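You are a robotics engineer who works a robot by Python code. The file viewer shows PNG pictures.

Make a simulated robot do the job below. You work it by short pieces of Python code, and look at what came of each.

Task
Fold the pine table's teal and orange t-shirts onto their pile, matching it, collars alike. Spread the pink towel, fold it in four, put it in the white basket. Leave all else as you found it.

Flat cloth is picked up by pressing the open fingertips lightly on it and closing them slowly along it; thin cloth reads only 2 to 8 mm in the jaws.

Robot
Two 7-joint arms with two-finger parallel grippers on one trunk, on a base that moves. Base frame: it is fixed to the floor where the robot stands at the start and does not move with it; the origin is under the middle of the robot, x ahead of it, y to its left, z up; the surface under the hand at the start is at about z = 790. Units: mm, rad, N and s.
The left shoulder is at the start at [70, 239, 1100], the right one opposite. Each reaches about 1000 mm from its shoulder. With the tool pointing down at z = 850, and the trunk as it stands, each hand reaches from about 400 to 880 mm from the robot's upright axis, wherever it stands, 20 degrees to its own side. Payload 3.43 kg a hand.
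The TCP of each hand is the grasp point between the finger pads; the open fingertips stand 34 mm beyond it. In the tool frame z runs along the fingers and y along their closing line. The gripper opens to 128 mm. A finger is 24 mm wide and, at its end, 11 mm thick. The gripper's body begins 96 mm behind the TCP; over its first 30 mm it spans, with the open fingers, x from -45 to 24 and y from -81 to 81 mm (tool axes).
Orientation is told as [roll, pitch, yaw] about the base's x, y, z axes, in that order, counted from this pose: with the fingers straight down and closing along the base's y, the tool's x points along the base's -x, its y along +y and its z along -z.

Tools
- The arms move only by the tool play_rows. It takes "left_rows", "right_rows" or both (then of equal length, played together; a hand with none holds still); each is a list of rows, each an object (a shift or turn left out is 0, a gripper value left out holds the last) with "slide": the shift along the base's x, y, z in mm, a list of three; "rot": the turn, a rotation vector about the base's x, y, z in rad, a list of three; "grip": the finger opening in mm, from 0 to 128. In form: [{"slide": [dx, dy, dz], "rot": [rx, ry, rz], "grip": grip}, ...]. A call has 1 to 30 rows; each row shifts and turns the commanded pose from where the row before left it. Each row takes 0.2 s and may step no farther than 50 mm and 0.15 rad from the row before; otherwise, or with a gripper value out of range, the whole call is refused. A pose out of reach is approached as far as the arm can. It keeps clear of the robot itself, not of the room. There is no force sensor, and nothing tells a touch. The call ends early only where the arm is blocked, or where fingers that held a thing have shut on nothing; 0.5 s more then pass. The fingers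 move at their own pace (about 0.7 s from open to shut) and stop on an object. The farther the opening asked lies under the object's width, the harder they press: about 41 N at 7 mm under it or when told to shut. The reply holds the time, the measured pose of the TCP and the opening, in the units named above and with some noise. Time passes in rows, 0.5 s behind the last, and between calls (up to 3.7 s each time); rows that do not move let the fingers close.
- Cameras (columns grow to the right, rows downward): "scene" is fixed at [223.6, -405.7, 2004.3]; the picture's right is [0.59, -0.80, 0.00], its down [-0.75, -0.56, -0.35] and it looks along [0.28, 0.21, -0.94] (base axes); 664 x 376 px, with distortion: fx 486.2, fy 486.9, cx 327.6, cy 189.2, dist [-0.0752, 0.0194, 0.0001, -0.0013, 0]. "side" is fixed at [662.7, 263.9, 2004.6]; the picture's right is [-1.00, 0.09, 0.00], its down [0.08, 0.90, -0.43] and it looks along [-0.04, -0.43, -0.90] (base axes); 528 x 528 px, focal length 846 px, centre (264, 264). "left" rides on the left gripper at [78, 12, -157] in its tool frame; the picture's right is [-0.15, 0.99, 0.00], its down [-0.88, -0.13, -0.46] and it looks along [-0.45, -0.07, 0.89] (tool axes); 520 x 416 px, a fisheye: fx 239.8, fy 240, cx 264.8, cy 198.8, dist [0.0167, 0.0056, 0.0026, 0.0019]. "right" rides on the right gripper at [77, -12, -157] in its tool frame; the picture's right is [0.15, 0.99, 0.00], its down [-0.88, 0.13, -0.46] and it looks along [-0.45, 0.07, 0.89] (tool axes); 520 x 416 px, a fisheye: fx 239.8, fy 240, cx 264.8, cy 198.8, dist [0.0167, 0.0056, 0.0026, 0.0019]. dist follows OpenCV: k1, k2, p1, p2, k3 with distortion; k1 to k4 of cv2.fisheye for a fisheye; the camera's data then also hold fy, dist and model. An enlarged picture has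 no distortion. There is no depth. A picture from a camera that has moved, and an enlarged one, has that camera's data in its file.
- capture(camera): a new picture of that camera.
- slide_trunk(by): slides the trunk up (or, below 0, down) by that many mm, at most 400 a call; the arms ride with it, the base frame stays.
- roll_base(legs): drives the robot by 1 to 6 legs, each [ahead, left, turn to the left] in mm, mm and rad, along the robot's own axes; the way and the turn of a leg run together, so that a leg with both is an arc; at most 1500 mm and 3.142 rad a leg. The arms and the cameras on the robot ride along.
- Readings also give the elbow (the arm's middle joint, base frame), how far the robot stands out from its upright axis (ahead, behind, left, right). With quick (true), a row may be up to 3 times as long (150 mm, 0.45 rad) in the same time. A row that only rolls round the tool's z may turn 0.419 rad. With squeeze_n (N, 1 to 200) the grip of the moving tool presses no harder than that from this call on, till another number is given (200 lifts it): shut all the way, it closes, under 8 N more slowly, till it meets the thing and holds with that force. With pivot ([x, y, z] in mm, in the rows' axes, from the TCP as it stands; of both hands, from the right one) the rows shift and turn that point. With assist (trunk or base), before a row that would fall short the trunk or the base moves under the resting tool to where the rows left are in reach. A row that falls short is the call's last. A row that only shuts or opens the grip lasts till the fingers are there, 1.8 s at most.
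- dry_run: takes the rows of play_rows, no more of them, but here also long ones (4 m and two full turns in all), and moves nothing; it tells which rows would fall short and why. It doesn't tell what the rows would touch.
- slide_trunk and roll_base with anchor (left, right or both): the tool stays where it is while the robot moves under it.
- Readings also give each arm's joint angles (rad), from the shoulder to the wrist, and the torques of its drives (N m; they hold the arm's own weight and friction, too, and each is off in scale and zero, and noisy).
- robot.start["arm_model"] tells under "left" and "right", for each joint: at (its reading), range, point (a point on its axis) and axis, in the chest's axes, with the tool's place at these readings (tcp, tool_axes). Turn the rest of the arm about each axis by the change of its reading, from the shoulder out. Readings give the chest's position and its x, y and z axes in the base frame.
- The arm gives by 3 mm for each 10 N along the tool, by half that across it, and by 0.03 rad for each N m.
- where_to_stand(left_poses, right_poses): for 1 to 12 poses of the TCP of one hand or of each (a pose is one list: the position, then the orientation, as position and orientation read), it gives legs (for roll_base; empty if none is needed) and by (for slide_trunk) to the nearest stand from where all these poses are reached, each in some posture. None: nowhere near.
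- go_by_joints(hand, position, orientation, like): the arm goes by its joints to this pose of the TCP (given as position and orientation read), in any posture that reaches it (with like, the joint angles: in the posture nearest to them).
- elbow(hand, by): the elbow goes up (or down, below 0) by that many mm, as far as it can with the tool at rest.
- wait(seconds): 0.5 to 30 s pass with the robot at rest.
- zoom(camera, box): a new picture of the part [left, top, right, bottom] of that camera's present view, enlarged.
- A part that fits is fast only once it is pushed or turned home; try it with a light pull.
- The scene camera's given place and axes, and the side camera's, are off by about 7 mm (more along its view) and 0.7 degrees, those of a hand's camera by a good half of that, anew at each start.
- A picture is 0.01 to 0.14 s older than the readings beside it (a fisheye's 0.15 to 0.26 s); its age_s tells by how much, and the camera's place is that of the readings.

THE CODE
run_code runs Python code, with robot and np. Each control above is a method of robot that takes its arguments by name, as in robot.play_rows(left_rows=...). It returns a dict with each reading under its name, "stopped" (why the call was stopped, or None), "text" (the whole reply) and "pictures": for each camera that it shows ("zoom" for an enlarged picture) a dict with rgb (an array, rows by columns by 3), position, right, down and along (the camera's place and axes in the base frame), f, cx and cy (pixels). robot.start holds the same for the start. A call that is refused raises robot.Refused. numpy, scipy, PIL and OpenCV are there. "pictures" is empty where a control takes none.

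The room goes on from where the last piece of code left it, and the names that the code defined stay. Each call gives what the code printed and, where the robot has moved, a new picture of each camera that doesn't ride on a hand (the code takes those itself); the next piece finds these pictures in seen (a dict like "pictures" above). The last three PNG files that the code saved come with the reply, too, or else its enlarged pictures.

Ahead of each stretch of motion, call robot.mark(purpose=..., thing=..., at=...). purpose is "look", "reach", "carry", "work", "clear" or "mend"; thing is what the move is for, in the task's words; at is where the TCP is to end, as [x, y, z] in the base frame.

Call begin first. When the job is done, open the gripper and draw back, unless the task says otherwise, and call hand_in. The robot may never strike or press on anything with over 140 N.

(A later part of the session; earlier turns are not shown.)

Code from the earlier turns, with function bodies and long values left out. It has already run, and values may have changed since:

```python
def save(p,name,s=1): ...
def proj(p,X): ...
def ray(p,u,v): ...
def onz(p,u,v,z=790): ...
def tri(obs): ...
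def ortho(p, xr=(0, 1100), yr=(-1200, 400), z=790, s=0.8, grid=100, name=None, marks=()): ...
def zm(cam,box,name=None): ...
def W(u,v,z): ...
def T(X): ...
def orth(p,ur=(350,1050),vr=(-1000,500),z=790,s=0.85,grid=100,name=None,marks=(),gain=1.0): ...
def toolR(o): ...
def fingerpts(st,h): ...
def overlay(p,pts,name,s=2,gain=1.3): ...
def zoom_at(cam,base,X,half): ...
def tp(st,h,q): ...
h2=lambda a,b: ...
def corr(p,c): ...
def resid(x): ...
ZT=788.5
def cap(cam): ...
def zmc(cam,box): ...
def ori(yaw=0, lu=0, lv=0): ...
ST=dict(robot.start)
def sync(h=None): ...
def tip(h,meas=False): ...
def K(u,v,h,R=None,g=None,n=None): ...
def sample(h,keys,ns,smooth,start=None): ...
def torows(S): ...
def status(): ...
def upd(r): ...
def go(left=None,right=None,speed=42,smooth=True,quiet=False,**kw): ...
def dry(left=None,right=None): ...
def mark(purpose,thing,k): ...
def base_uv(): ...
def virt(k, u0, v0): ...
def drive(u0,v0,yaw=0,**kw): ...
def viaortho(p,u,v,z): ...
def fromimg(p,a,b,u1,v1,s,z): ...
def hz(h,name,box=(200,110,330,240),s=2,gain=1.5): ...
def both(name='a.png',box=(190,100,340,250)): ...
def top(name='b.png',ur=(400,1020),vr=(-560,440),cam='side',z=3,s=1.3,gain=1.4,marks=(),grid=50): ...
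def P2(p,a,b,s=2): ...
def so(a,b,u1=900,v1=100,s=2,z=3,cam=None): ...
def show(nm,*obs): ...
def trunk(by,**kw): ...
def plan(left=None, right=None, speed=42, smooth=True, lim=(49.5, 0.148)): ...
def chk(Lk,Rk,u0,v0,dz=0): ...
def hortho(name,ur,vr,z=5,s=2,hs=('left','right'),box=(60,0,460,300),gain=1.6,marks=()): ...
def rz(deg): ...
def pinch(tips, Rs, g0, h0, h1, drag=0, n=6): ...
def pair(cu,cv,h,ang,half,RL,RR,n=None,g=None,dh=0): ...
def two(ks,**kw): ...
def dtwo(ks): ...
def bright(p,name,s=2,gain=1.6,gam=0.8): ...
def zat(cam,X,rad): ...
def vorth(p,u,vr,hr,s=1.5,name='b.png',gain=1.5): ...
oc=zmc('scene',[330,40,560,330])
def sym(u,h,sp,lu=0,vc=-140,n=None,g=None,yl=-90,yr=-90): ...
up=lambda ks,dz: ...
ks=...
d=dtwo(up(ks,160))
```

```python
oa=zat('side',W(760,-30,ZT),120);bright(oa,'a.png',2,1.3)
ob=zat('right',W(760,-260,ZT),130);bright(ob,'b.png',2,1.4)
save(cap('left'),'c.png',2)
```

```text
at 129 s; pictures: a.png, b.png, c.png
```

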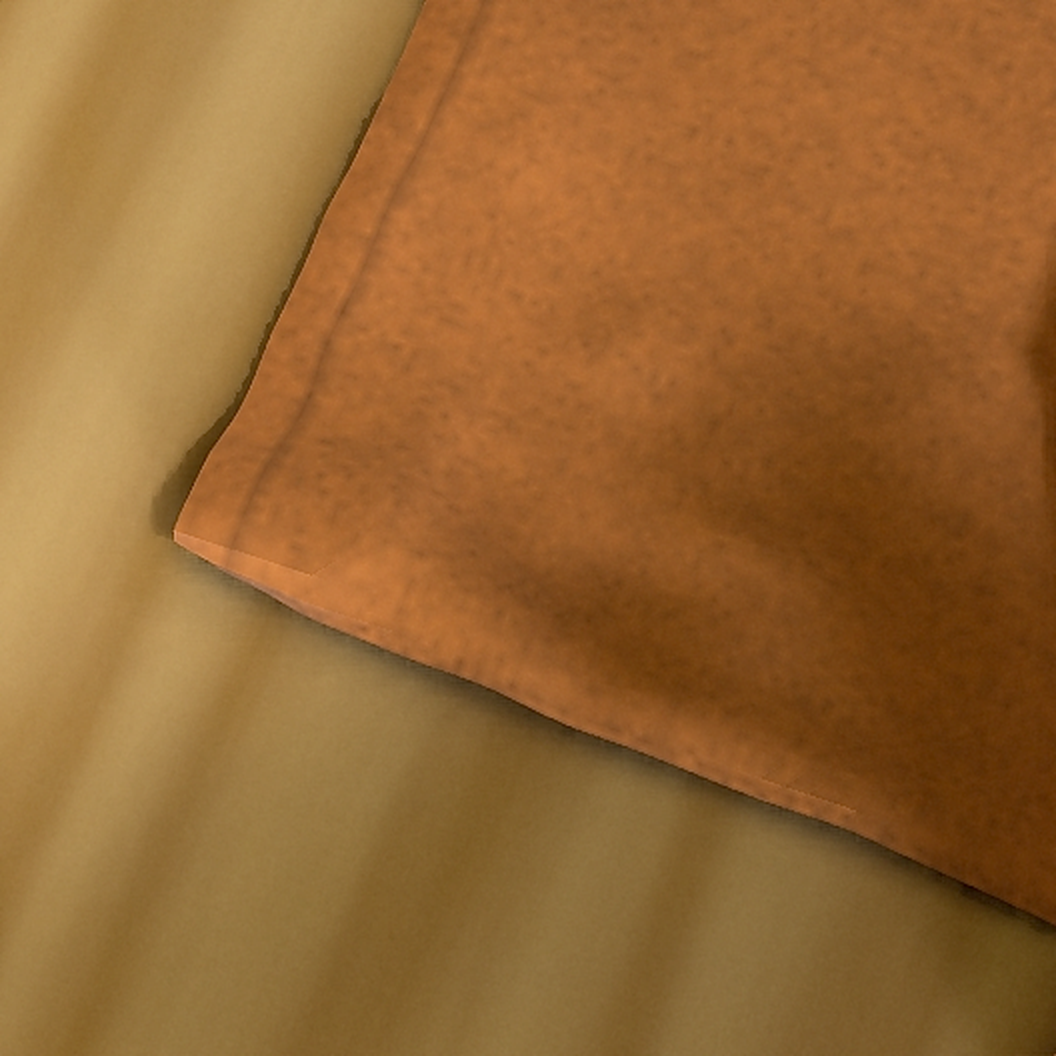

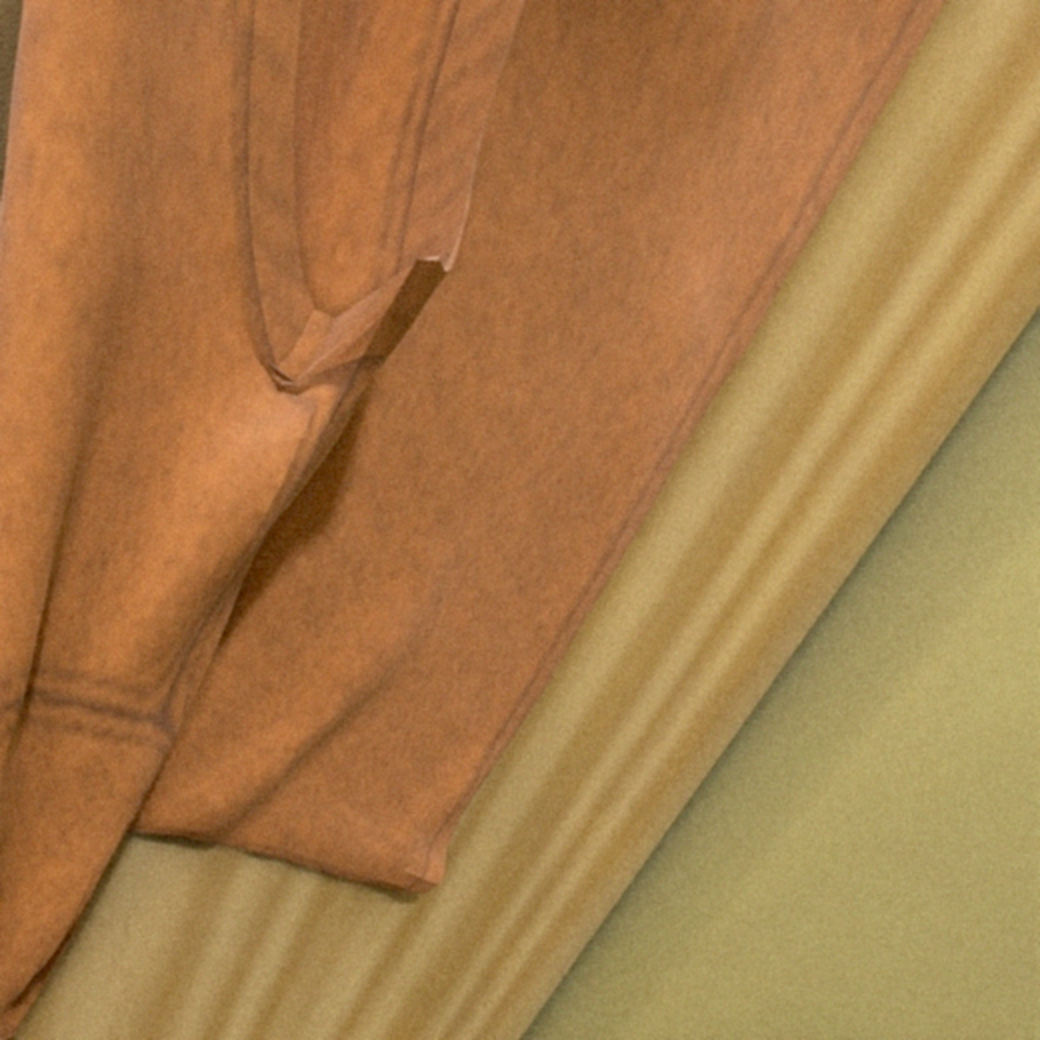

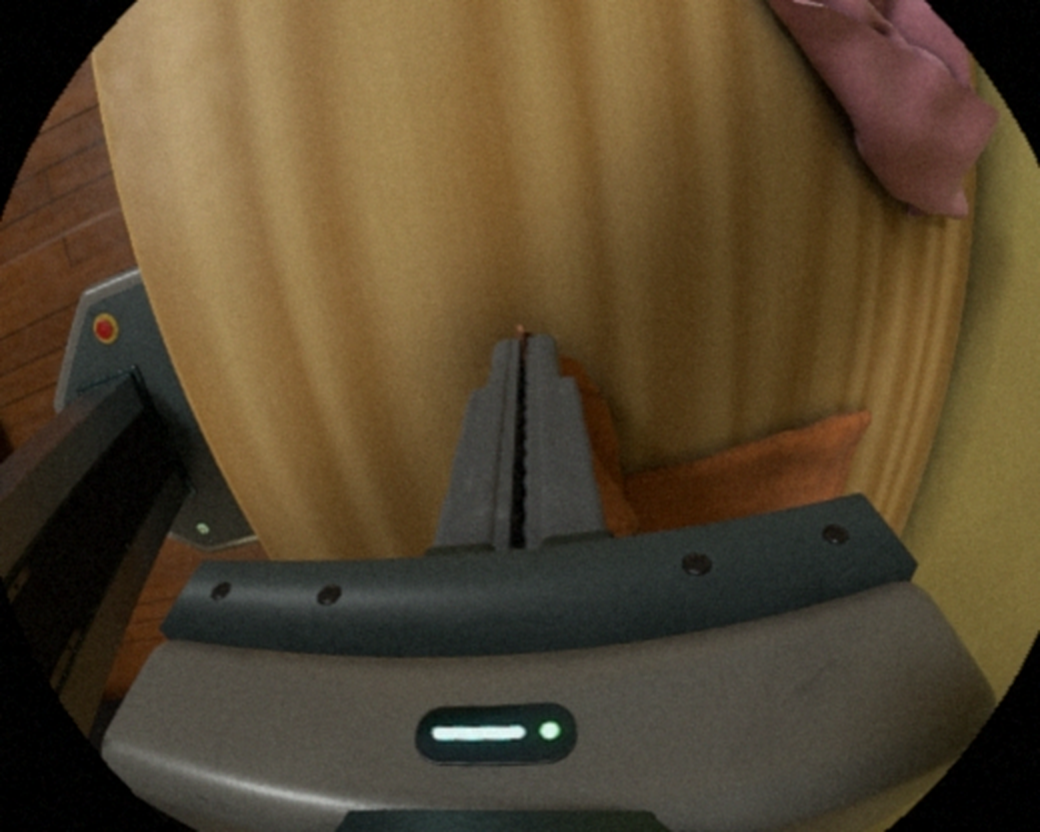

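```python
OC=ori(-90,42)
Lk=[K(562,112,14,n=2),K(562,112,14,n=2),K(562,112,14),K(562,112,14),K(562,112,14)]
Rk=[K(562,-391,14,n=2),K(556,-393,18,g=24,n=2),K(560,-380,70,ori(-90,-5),30,n=2),K(660,-200,110,ori(-90,30),36),K(668,-135,72,OC,36,n=3)]
d=dry(Lk+[K(562,112,14)]*3,Rk+[K(632,-135,35),K(540,-135,105,ori(-90,15)),K(435,-135,22,ori(-90,-12))])
if d['text'].startswith('every'):
    mark('reach','orange t-shirt',(632,-135,35))
    go(Lk,Rk)
    top('a.png',vr=(-480,200),ur=(400,900),s=1.8,cam='scene');top('b.png',vr=(-480,200),ur=(400,900),s=1.8);
    pr,_=hz('right','c.png',(130,70,370,310))
```

```text
right hand would fall short: row 8 (row 8: joint 4 at its end (1 is at the shoulder); short by 16.0 mm and 0.052 rad; the last pose is in reach with the trunk moved by 50.0 mm; with assist the robot looks for a place from which the rows are in reach)
at 129 s; pictures: scene, side
```

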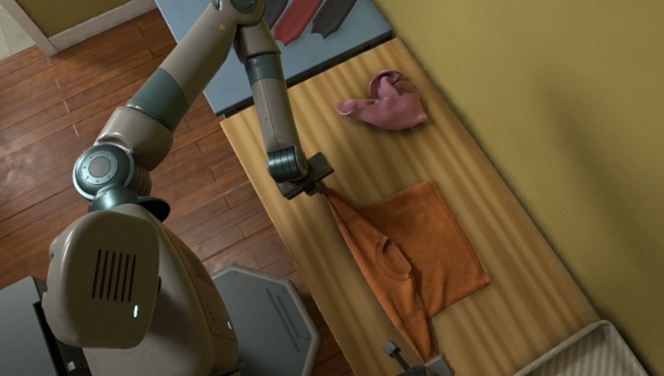

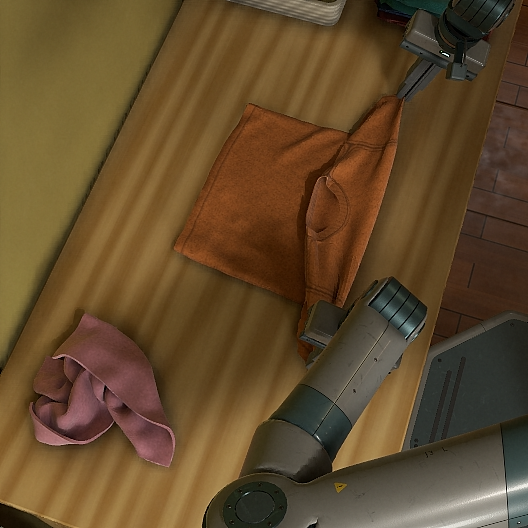

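```python
d=dry(Lk+[K(562,112,14)]*3,Rk+[K(632,-135,35),K(540,-135,105,ori(-90,18)),K(432,-135,22,ori(-90,-3))])
if d['text'].startswith('every'):
    mark('reach','orange t-shirt',(632,-135,35))
    go(Lk,Rk)
    top('a.png',vr=(-480,200),ur=(400,900),s=1.8,cam='scene');top('b.png',vr=(-480,200),ur=(400,900),s=1.8);
    pr,_=hz('right','c.png',(130,70,370,310))
```

```text
every row is in reach
rows 15 t 132.6
left tip [560.8 114.8  13.1] cmd [562. 112.  14.] rot err 0.5 grip 1.8 q [ 1.55  0.66 -2.12  2.41  0.81 -1.32  0.35] tau [19.1  0.7  6.6  1.3 -0.9  0.7  0.2]
right tip [ 668.  -134.2   72. ] cmd [ 668. -135.   72.] rot err 0.2 grip 36.4 q [ 1.43  0.19 -1.77  1.   -1.04  1.82 -0.75] tau [28.  -0.2  6.8 -0.6  0.5  0.4  0. ]
at 133 s; pictures: scene, side, a.png, b.png, c.png
```

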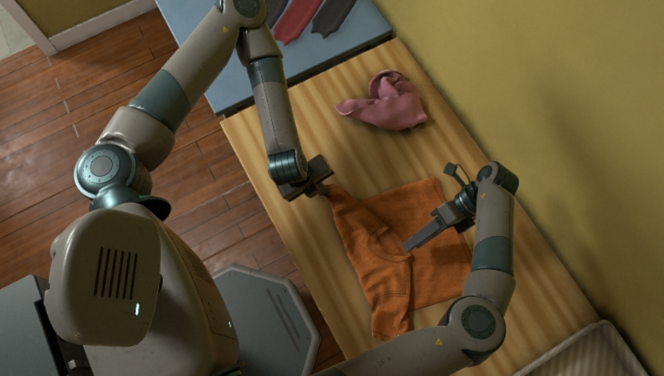

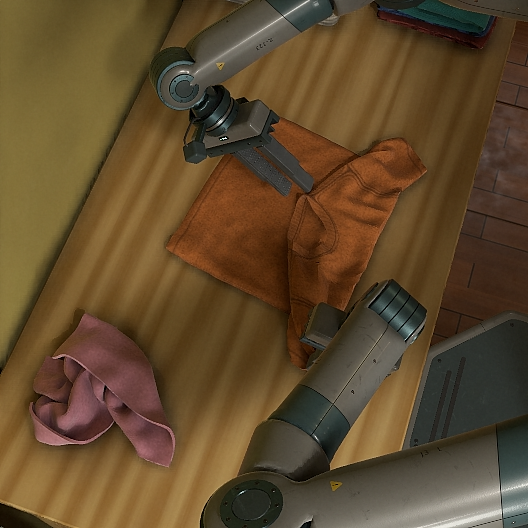

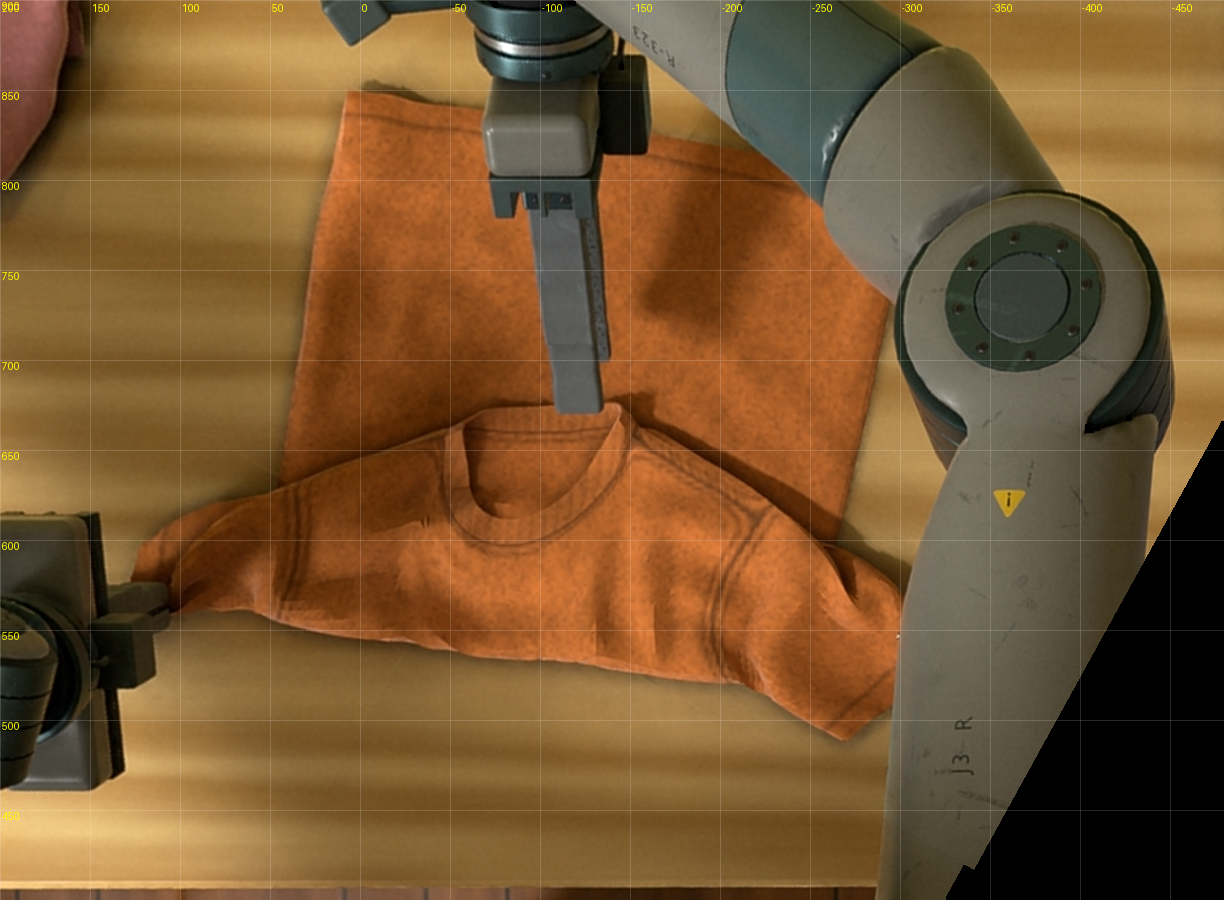

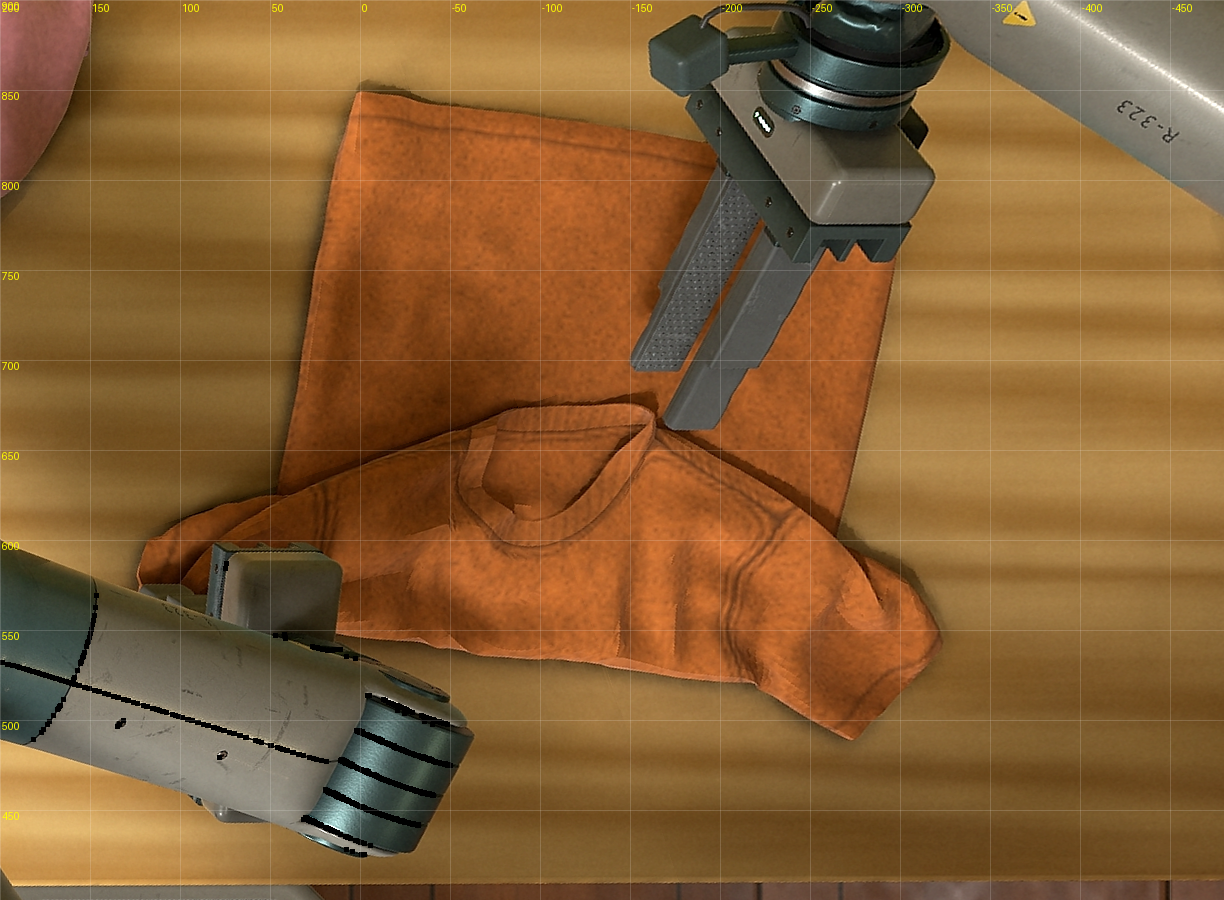

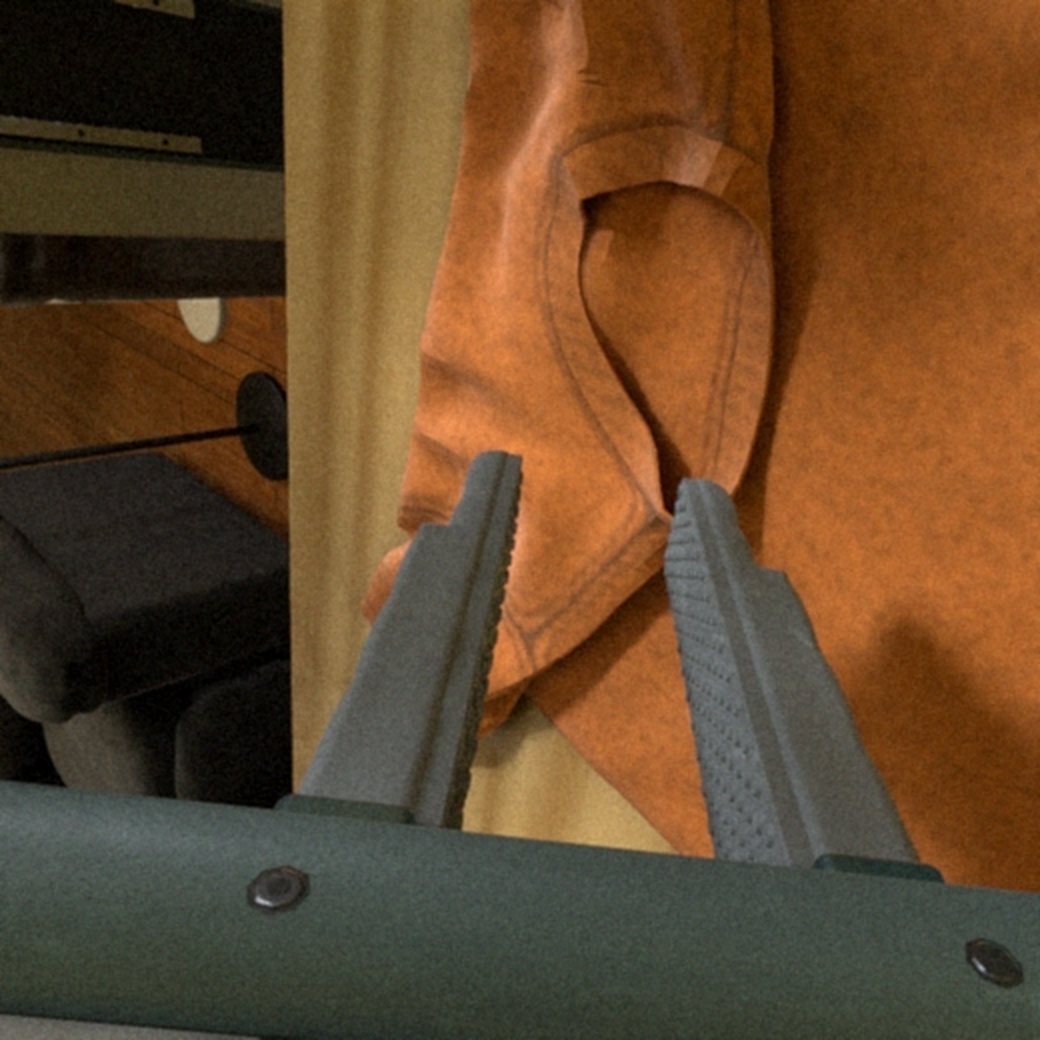

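```python
sd=cap('side')
for px in [(770,260),(772,330),(762,410),(738,480)]:
    best=None
    for h in np.arange(4,50,.5):
        X=onz(pr,px[0]/2-.5,px[1]/2-.5,ZT+h);q=T(onz(sd,*proj(sd,X),ZT+3))
        ue=np.interp(-q[1],[60,85,120,150,162],[662,673,676,675,671])
        if best is None or abs(q[0]-ue)<best[0]: best=(abs(q[0]-ue),np.round(T(X)-[0,0,ZT],1))
    print(px,best)
show('frontneck',P2(pr,583,205),so(515,515,900,200,1.8))
```

```text
(770, 260) (np.float64(0.13445553645885866), array([670. , -74.9,  23. ]))
(772, 330) (np.float64(0.14442145426812658), array([672.2, -91.8,  17.5]))
(762, 410) (np.float64(0.16381959469310914), array([ 674.1, -112.9,   16. ]))
(738, 480) (np.float64(0.17193798369737578), array([ 672.9, -133.5,   17.5]))
frontneck [611.6 -72.4  29.5] [array([-0.7,  0.9]), array([-0.3,  0.3])]
at 133 s; pictures: none, as the robot has not moved
```

```python
mark('reach','orange t-shirt',(650,-108,20))
go(None,[K(688,-112,38,g=26,n=2),K(680,-108,20,n=2),K(650,-108,19.5,n=3)])
hz('right','a.png',(190,100,340,250),1.6)
go(None,[K(650,-108,20,g=0,n=2)])
hz('right','b.png',(190,100,340,250),1.6);
```

```text
rows 7 t 134.7
left tip [560.9 115.1  12.9] cmd [562. 112.  14.] rot err 0.5 grip 1.8 q [ 1.54  0.66 -2.12  2.41  0.81 -1.32  0.35] tau [18.6  0.4  6.3  1.2 -0.9  0.5  0.2]
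right tip [ 650.5 -106.7   19.9] cmd [ 650.  -108.    19.5] rot err 0.3 grip 25.9 q [ 1.35  0.14 -1.78  0.97 -1.08  1.76 -0.74] tau [25.  -0.4  5.9  0.   0.5  0.2 -0. ]
rows 3 t 140.4
left tip [561.1 115.   13. ] cmd [562. 112.  14.] rot err 0.5 grip 1.8 q [ 1.55  0.66 -2.12  2.41  0.81 -1.32  0.35] tau [19.1  1.   6.6  2.1 -0.8  0.6  0.3]
right tip [ 650.2 -107.1   19.7] cmd [ 650. -108.   20.] rot err 0.4 grip 4.0 q [ 1.35  0.14 -1.78  0.97 -1.08  1.76 -0.74] tau [27.  -0.8  6.2 -0.6  0.6  0.5 -0. ]
at 140 s; pictures: scene, side, a.png, b.png
```

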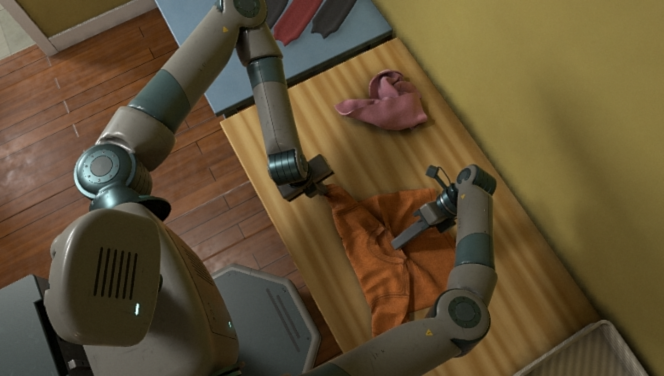

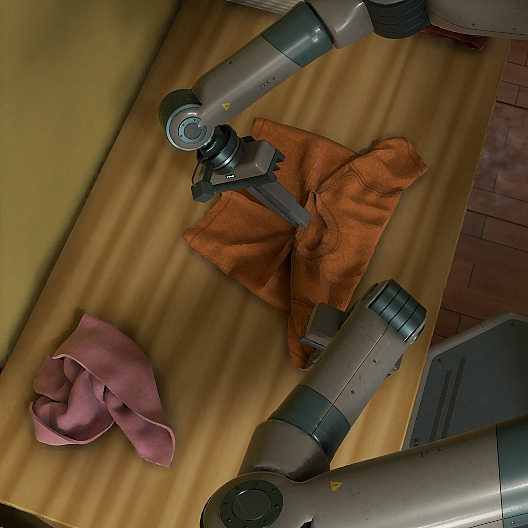

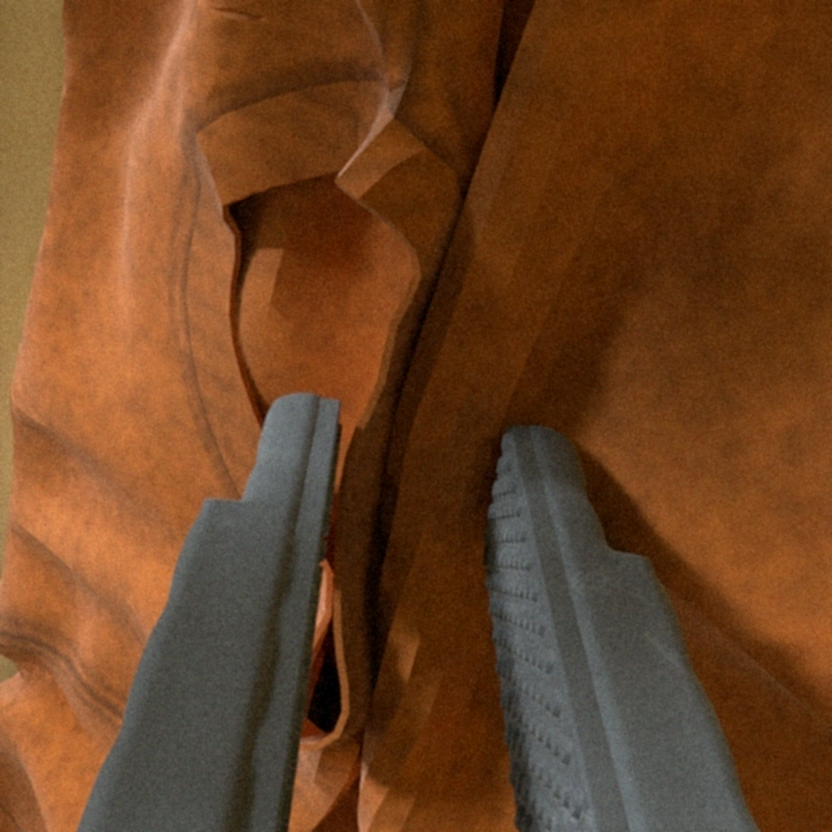

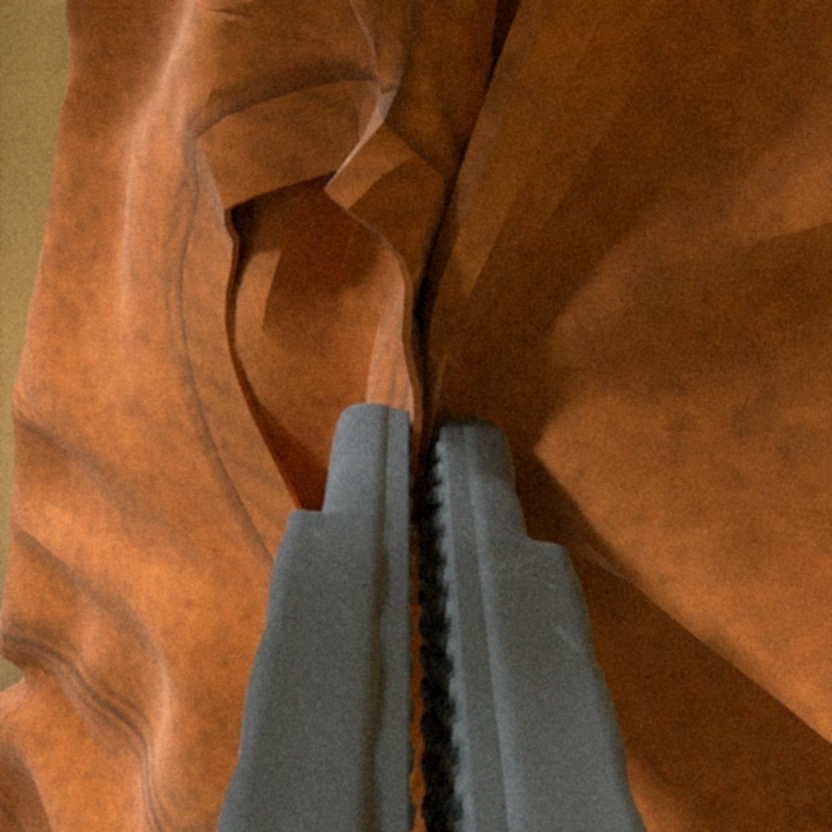

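```python
mark('mend','orange t-shirt',(690,-108,60))
go(None,[K(650,-108,20,g=24,n=2),K(682,-108,19.5,n=3),K(690,-108,60,ori(-90,25),n=3)])
top('a.png',vr=(-480,200),ur=(400,900),s=1.8,cam='scene');top('b.png',vr=(-480,200),ur=(400,900),s=1.8);
pr,_=hz('right','c.png',(130,70,370,310))
```

```text
rows 8 t 142.9
left tip [561.1 115.   12.8] cmd [562. 112.  14.] rot err 0.5 grip 1.8 q [ 1.54  0.66 -2.13  2.41  0.8  -1.32  0.35] tau [19.2  0.6  6.8  1.7 -0.9  0.6  0.2]
right tip [ 690.5 -106.3   59.5] cmd [ 690. -108.   60.] rot err 0.3 grip 23.8 q [ 1.49  0.22 -1.79  1.23 -1.21  1.57 -0.61] tau [27.3  0.5  7.8 -0.8  0.5  0.2 -0. ]
at 143 s; pictures: scene, side, a.png, b.png, c.png
```

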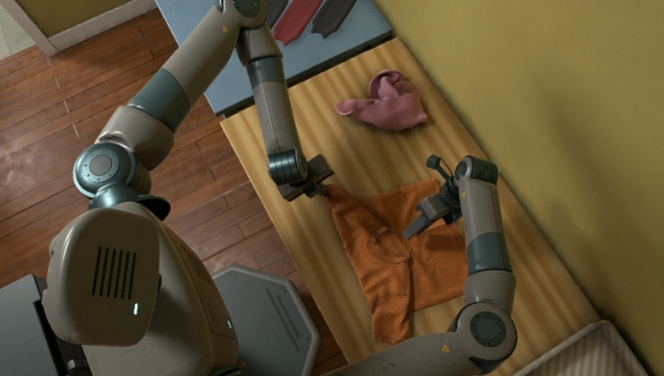

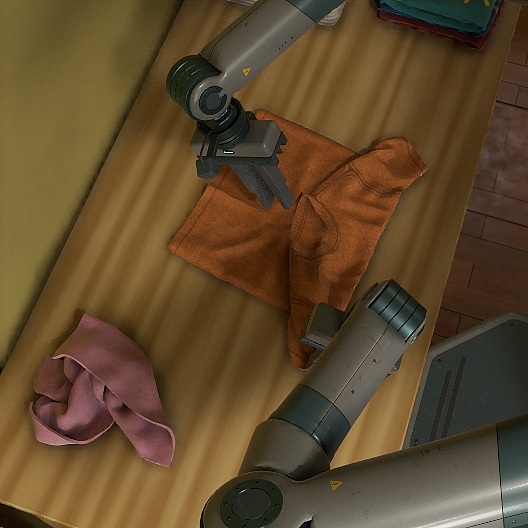

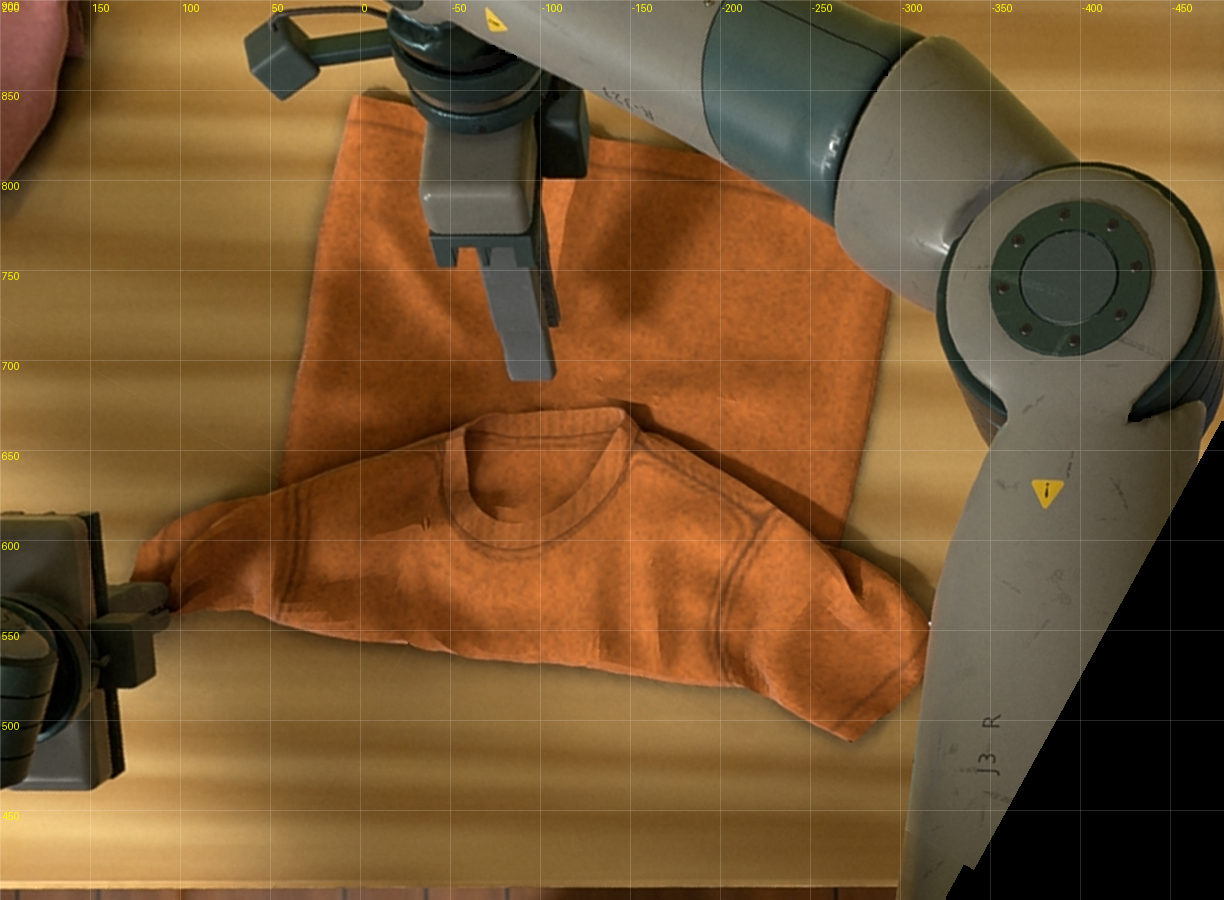

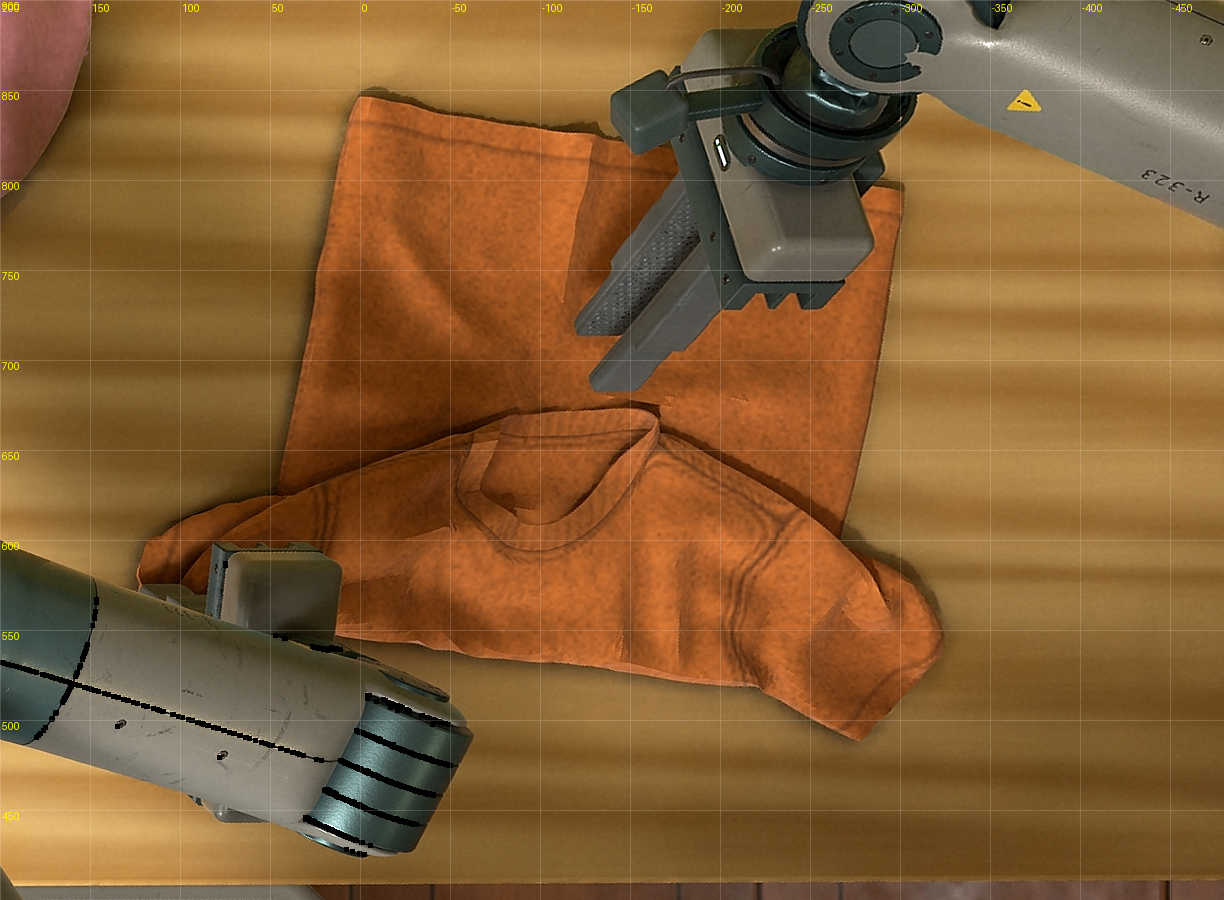

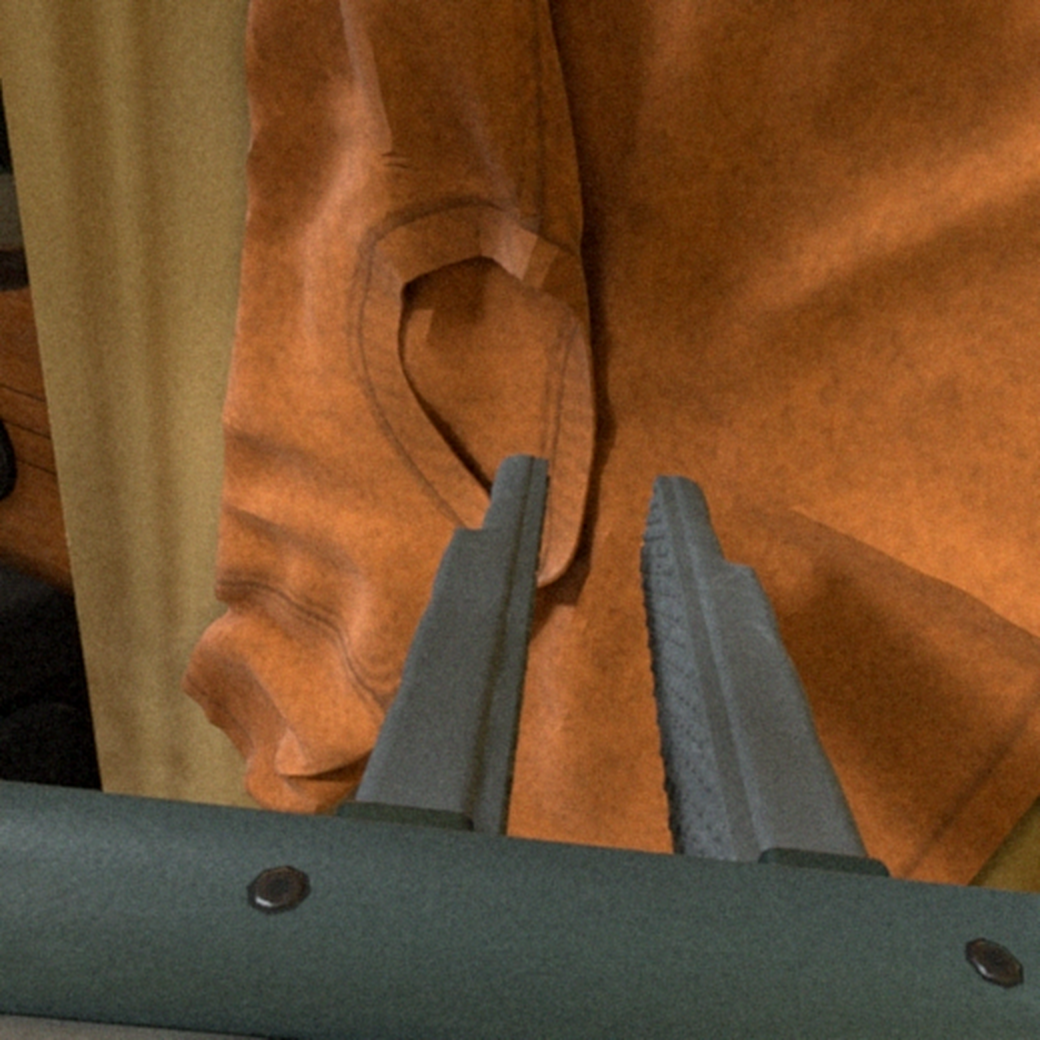

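```python
OH=ori(-9)
Lk=[K(562,112,16,g=22,n=2),K(575,115,70,ori(-85,-10),n=2),K(780,20,90,ori(-25),36),K(831,-6,22,OH,36,n=3)]
Rk=[K(700,-120,75,ori(-80,20),n=2),K(725,-170,90,ori(-60,12),n=2),K(775,-270,70,ori(-18),36),K(783,-283,22,OH,36,n=3)]
def hem(u,h,lu=0,sp=246,vc=-140,n=None,a=0): return pair(u,vc,h,a,(0,sp/2),ori(a,lu),ori(a,lu),n=n)
lift=[hem(785,90,5,a=-8,n=3),hem(700,260,5,a=-4),hem(590,390,-5),hem(505,455,-15)]
lay=[hem(530,415,-10,n=3),hem(640,325,0),hem(780,185,5),hem(890,16,0)]
d=dry(Lk+[K(831,-6,0)]+[k[0] for k in lift+lay],Rk+[K(783,-283,0)]+[k[1] for k in lift+lay])
if d['text'].startswith('every'):
    mark('mend','orange t-shirt',(831,-6,0))
    go(Lk,Rk)
    hortho('a.png',(720,900),(-350,60),z=4,s=1.8,marks=[(831,-6),(783,-283)]);both('b.png')
```

```text
every row is in reach
rows 16 t 147.3
left tip [830.6  -3.5  20.5] cmd [831.  -6.  22.] rot err 0.3 grip 36.0 q [ 1.5   0.19 -1.85  1.1   1.64 -1.28  0.74] tau [29.   1.3  8.  -2.2 -0.6  0.7  0.2]
right tip [ 783.3 -282.3   21.2] cmd [ 783. -283.   22.] rot err 0.2 grip 34.2 q [ 1.48  0.59 -1.79  1.46 -1.63  1.29 -2.09] tau [24.6  0.1  8.1 -1.  -0.  -0.1  0. ]
at 147 s; pictures: scene, side, a.png, b.png
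```

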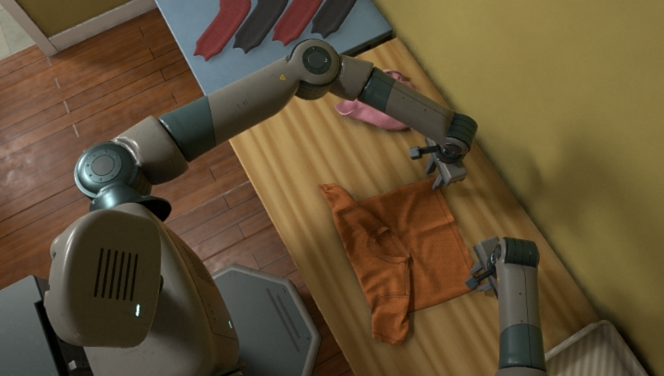

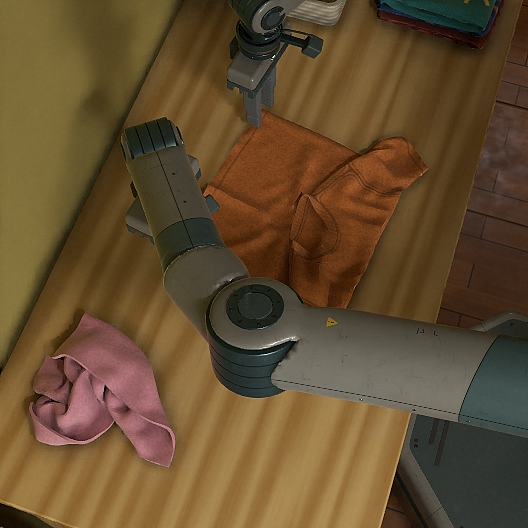

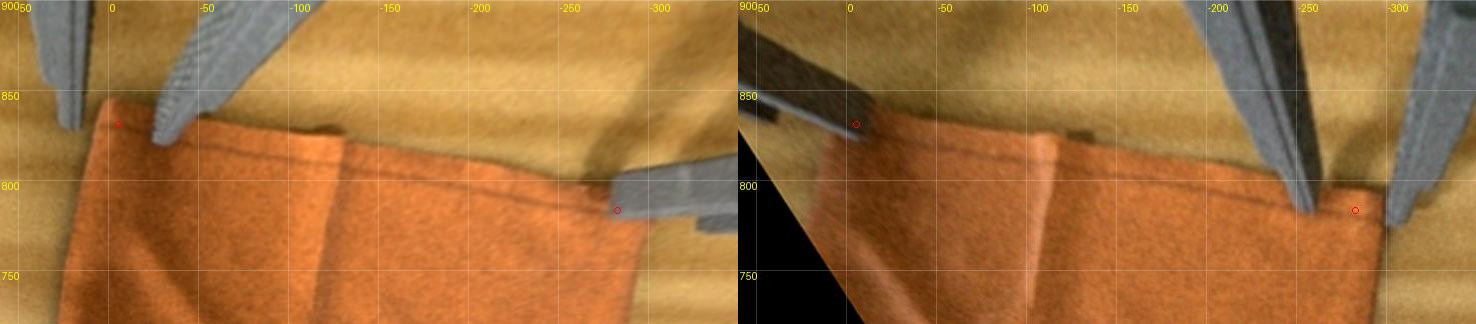

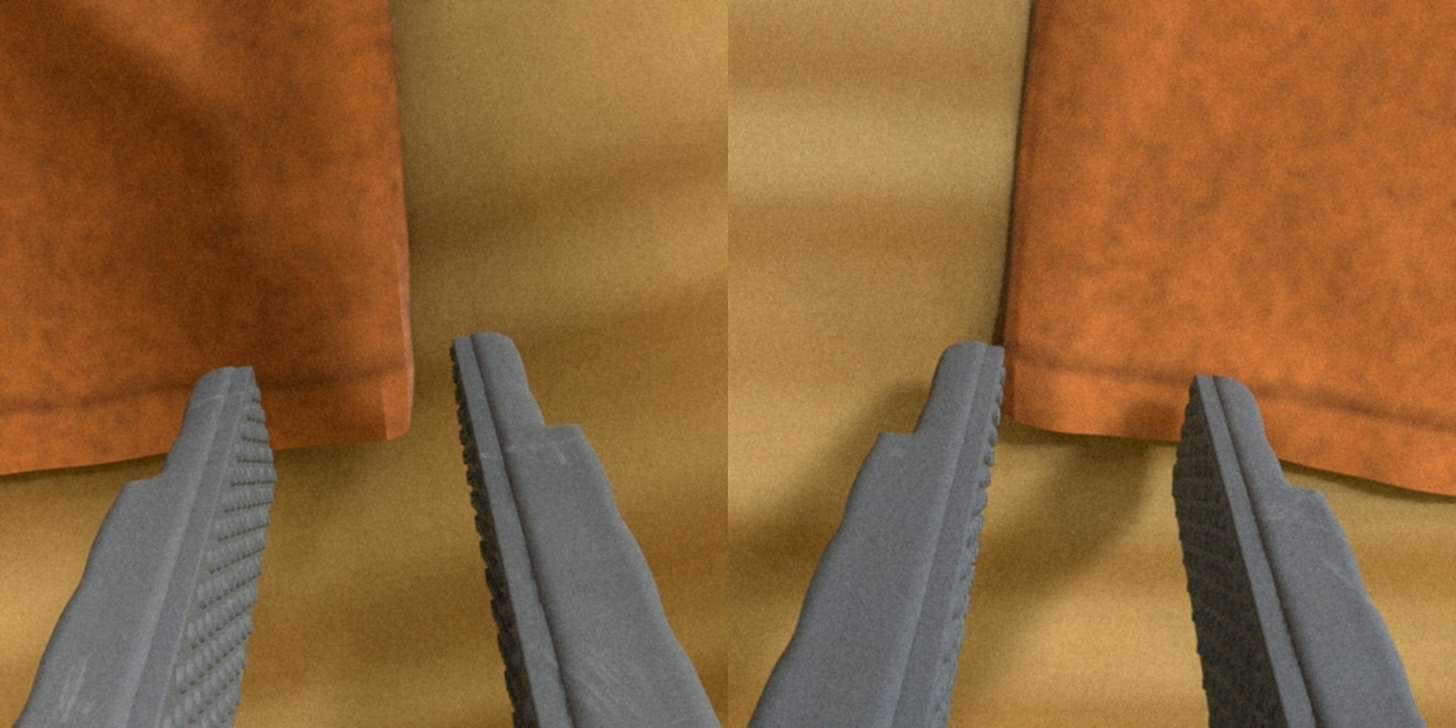

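```python
go([K(830,-11,5,n=2),K(830,-11,0.5,n=1)],[K(784,-283,5,n=2),K(784,-283,0.5,n=1)])
go(**pinch({'left':(830,-11,(-.156,-.988)),'right':(784,-283,(.156,.988))},{},36,0.5,0.5,drag=3,n=4),smooth=False)
both('c.png')
sp=np.linalg.norm(tip('left')-tip('right'));print(sp)
if min(ST['left_grip_width'],ST['right_grip_width'])>1.5:
    mark('mend','orange t-shirt',(505,-16,455))
    lift=[hem(785,90,5,sp,-146,a=-8,n=3),hem(700,260,5,sp,-143,a=-4),hem(590,390,-5,sp),hem(505,455,-15,sp)]
    two(lift)
    oc=zmc('scene',[260,60,480,330]);bright(oc,'a.png',2,1.3)
    save(cap('right'),'b.png',2)
```

```text
rows 3 t 148.7
left tip [830.2  -8.    3.6] cmd [830.  -11.    0.5] rot err 0.2 grip 35.6 q [ 1.48  0.18 -1.87  1.06  1.65 -1.24  0.73] tau [22.8  0.6  5.4 -1.9 -0.5  0.8  0.2]
right tip [ 784.  -280.9    3.5] cmd [ 784.  -283.     0.5] rot err 0.5 grip 33.8 q [ 1.45  0.58 -1.8   1.44 -1.64  1.26 -2.1 ] tau [21.6  1.4  6.3 -0.6 -0.  -0.2 -0.1]
rows 7 t 151.0
left tip [828.7 -20.6   3.7] cmd [828.  -23.8   0.5] rot err 0.2 grip 3.2 q [ 1.48  0.15 -1.87  1.06  1.64 -1.25  0.75] tau [22.4  0.1  5.1 -0.7 -0.2  0.9  0.3]
right tip [ 786.  -268.3    3.7] cmd [ 786.  -270.2    0.5] rot err 0.4 grip 3.6 q [ 1.45  0.55 -1.8   1.43 -1.64  1.26 -2.09] tau [22.3  0.9  6.4 -0.4  0.  -0.3 -0. ]
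249.8639992928919
rows 16 t 155.8
left tip [502.3 -12.4 453.9] cmd [505.  -15.1 455. ] rot err 0.6 grip 3.2 q [ 2.34  0.42 -1.48  2.15  2.13 -1.56  1.75] tau [15.6  0.4  5.9 -7.1 -1.   0.5  0.2]
right tip [ 503.1 -262.8  455.1] cmd [ 505.  -264.9  455. ] rot err 0.2 grip 3.6 q [ 2.29  0.82 -1.4   2.29 -1.    1.72 -1.59] tau [13.7 -7.2  5.  -7.1 -0.2 -0.  -0. ]
at 157 s; pictures: scene, side, c.png, a.png, b.png
```

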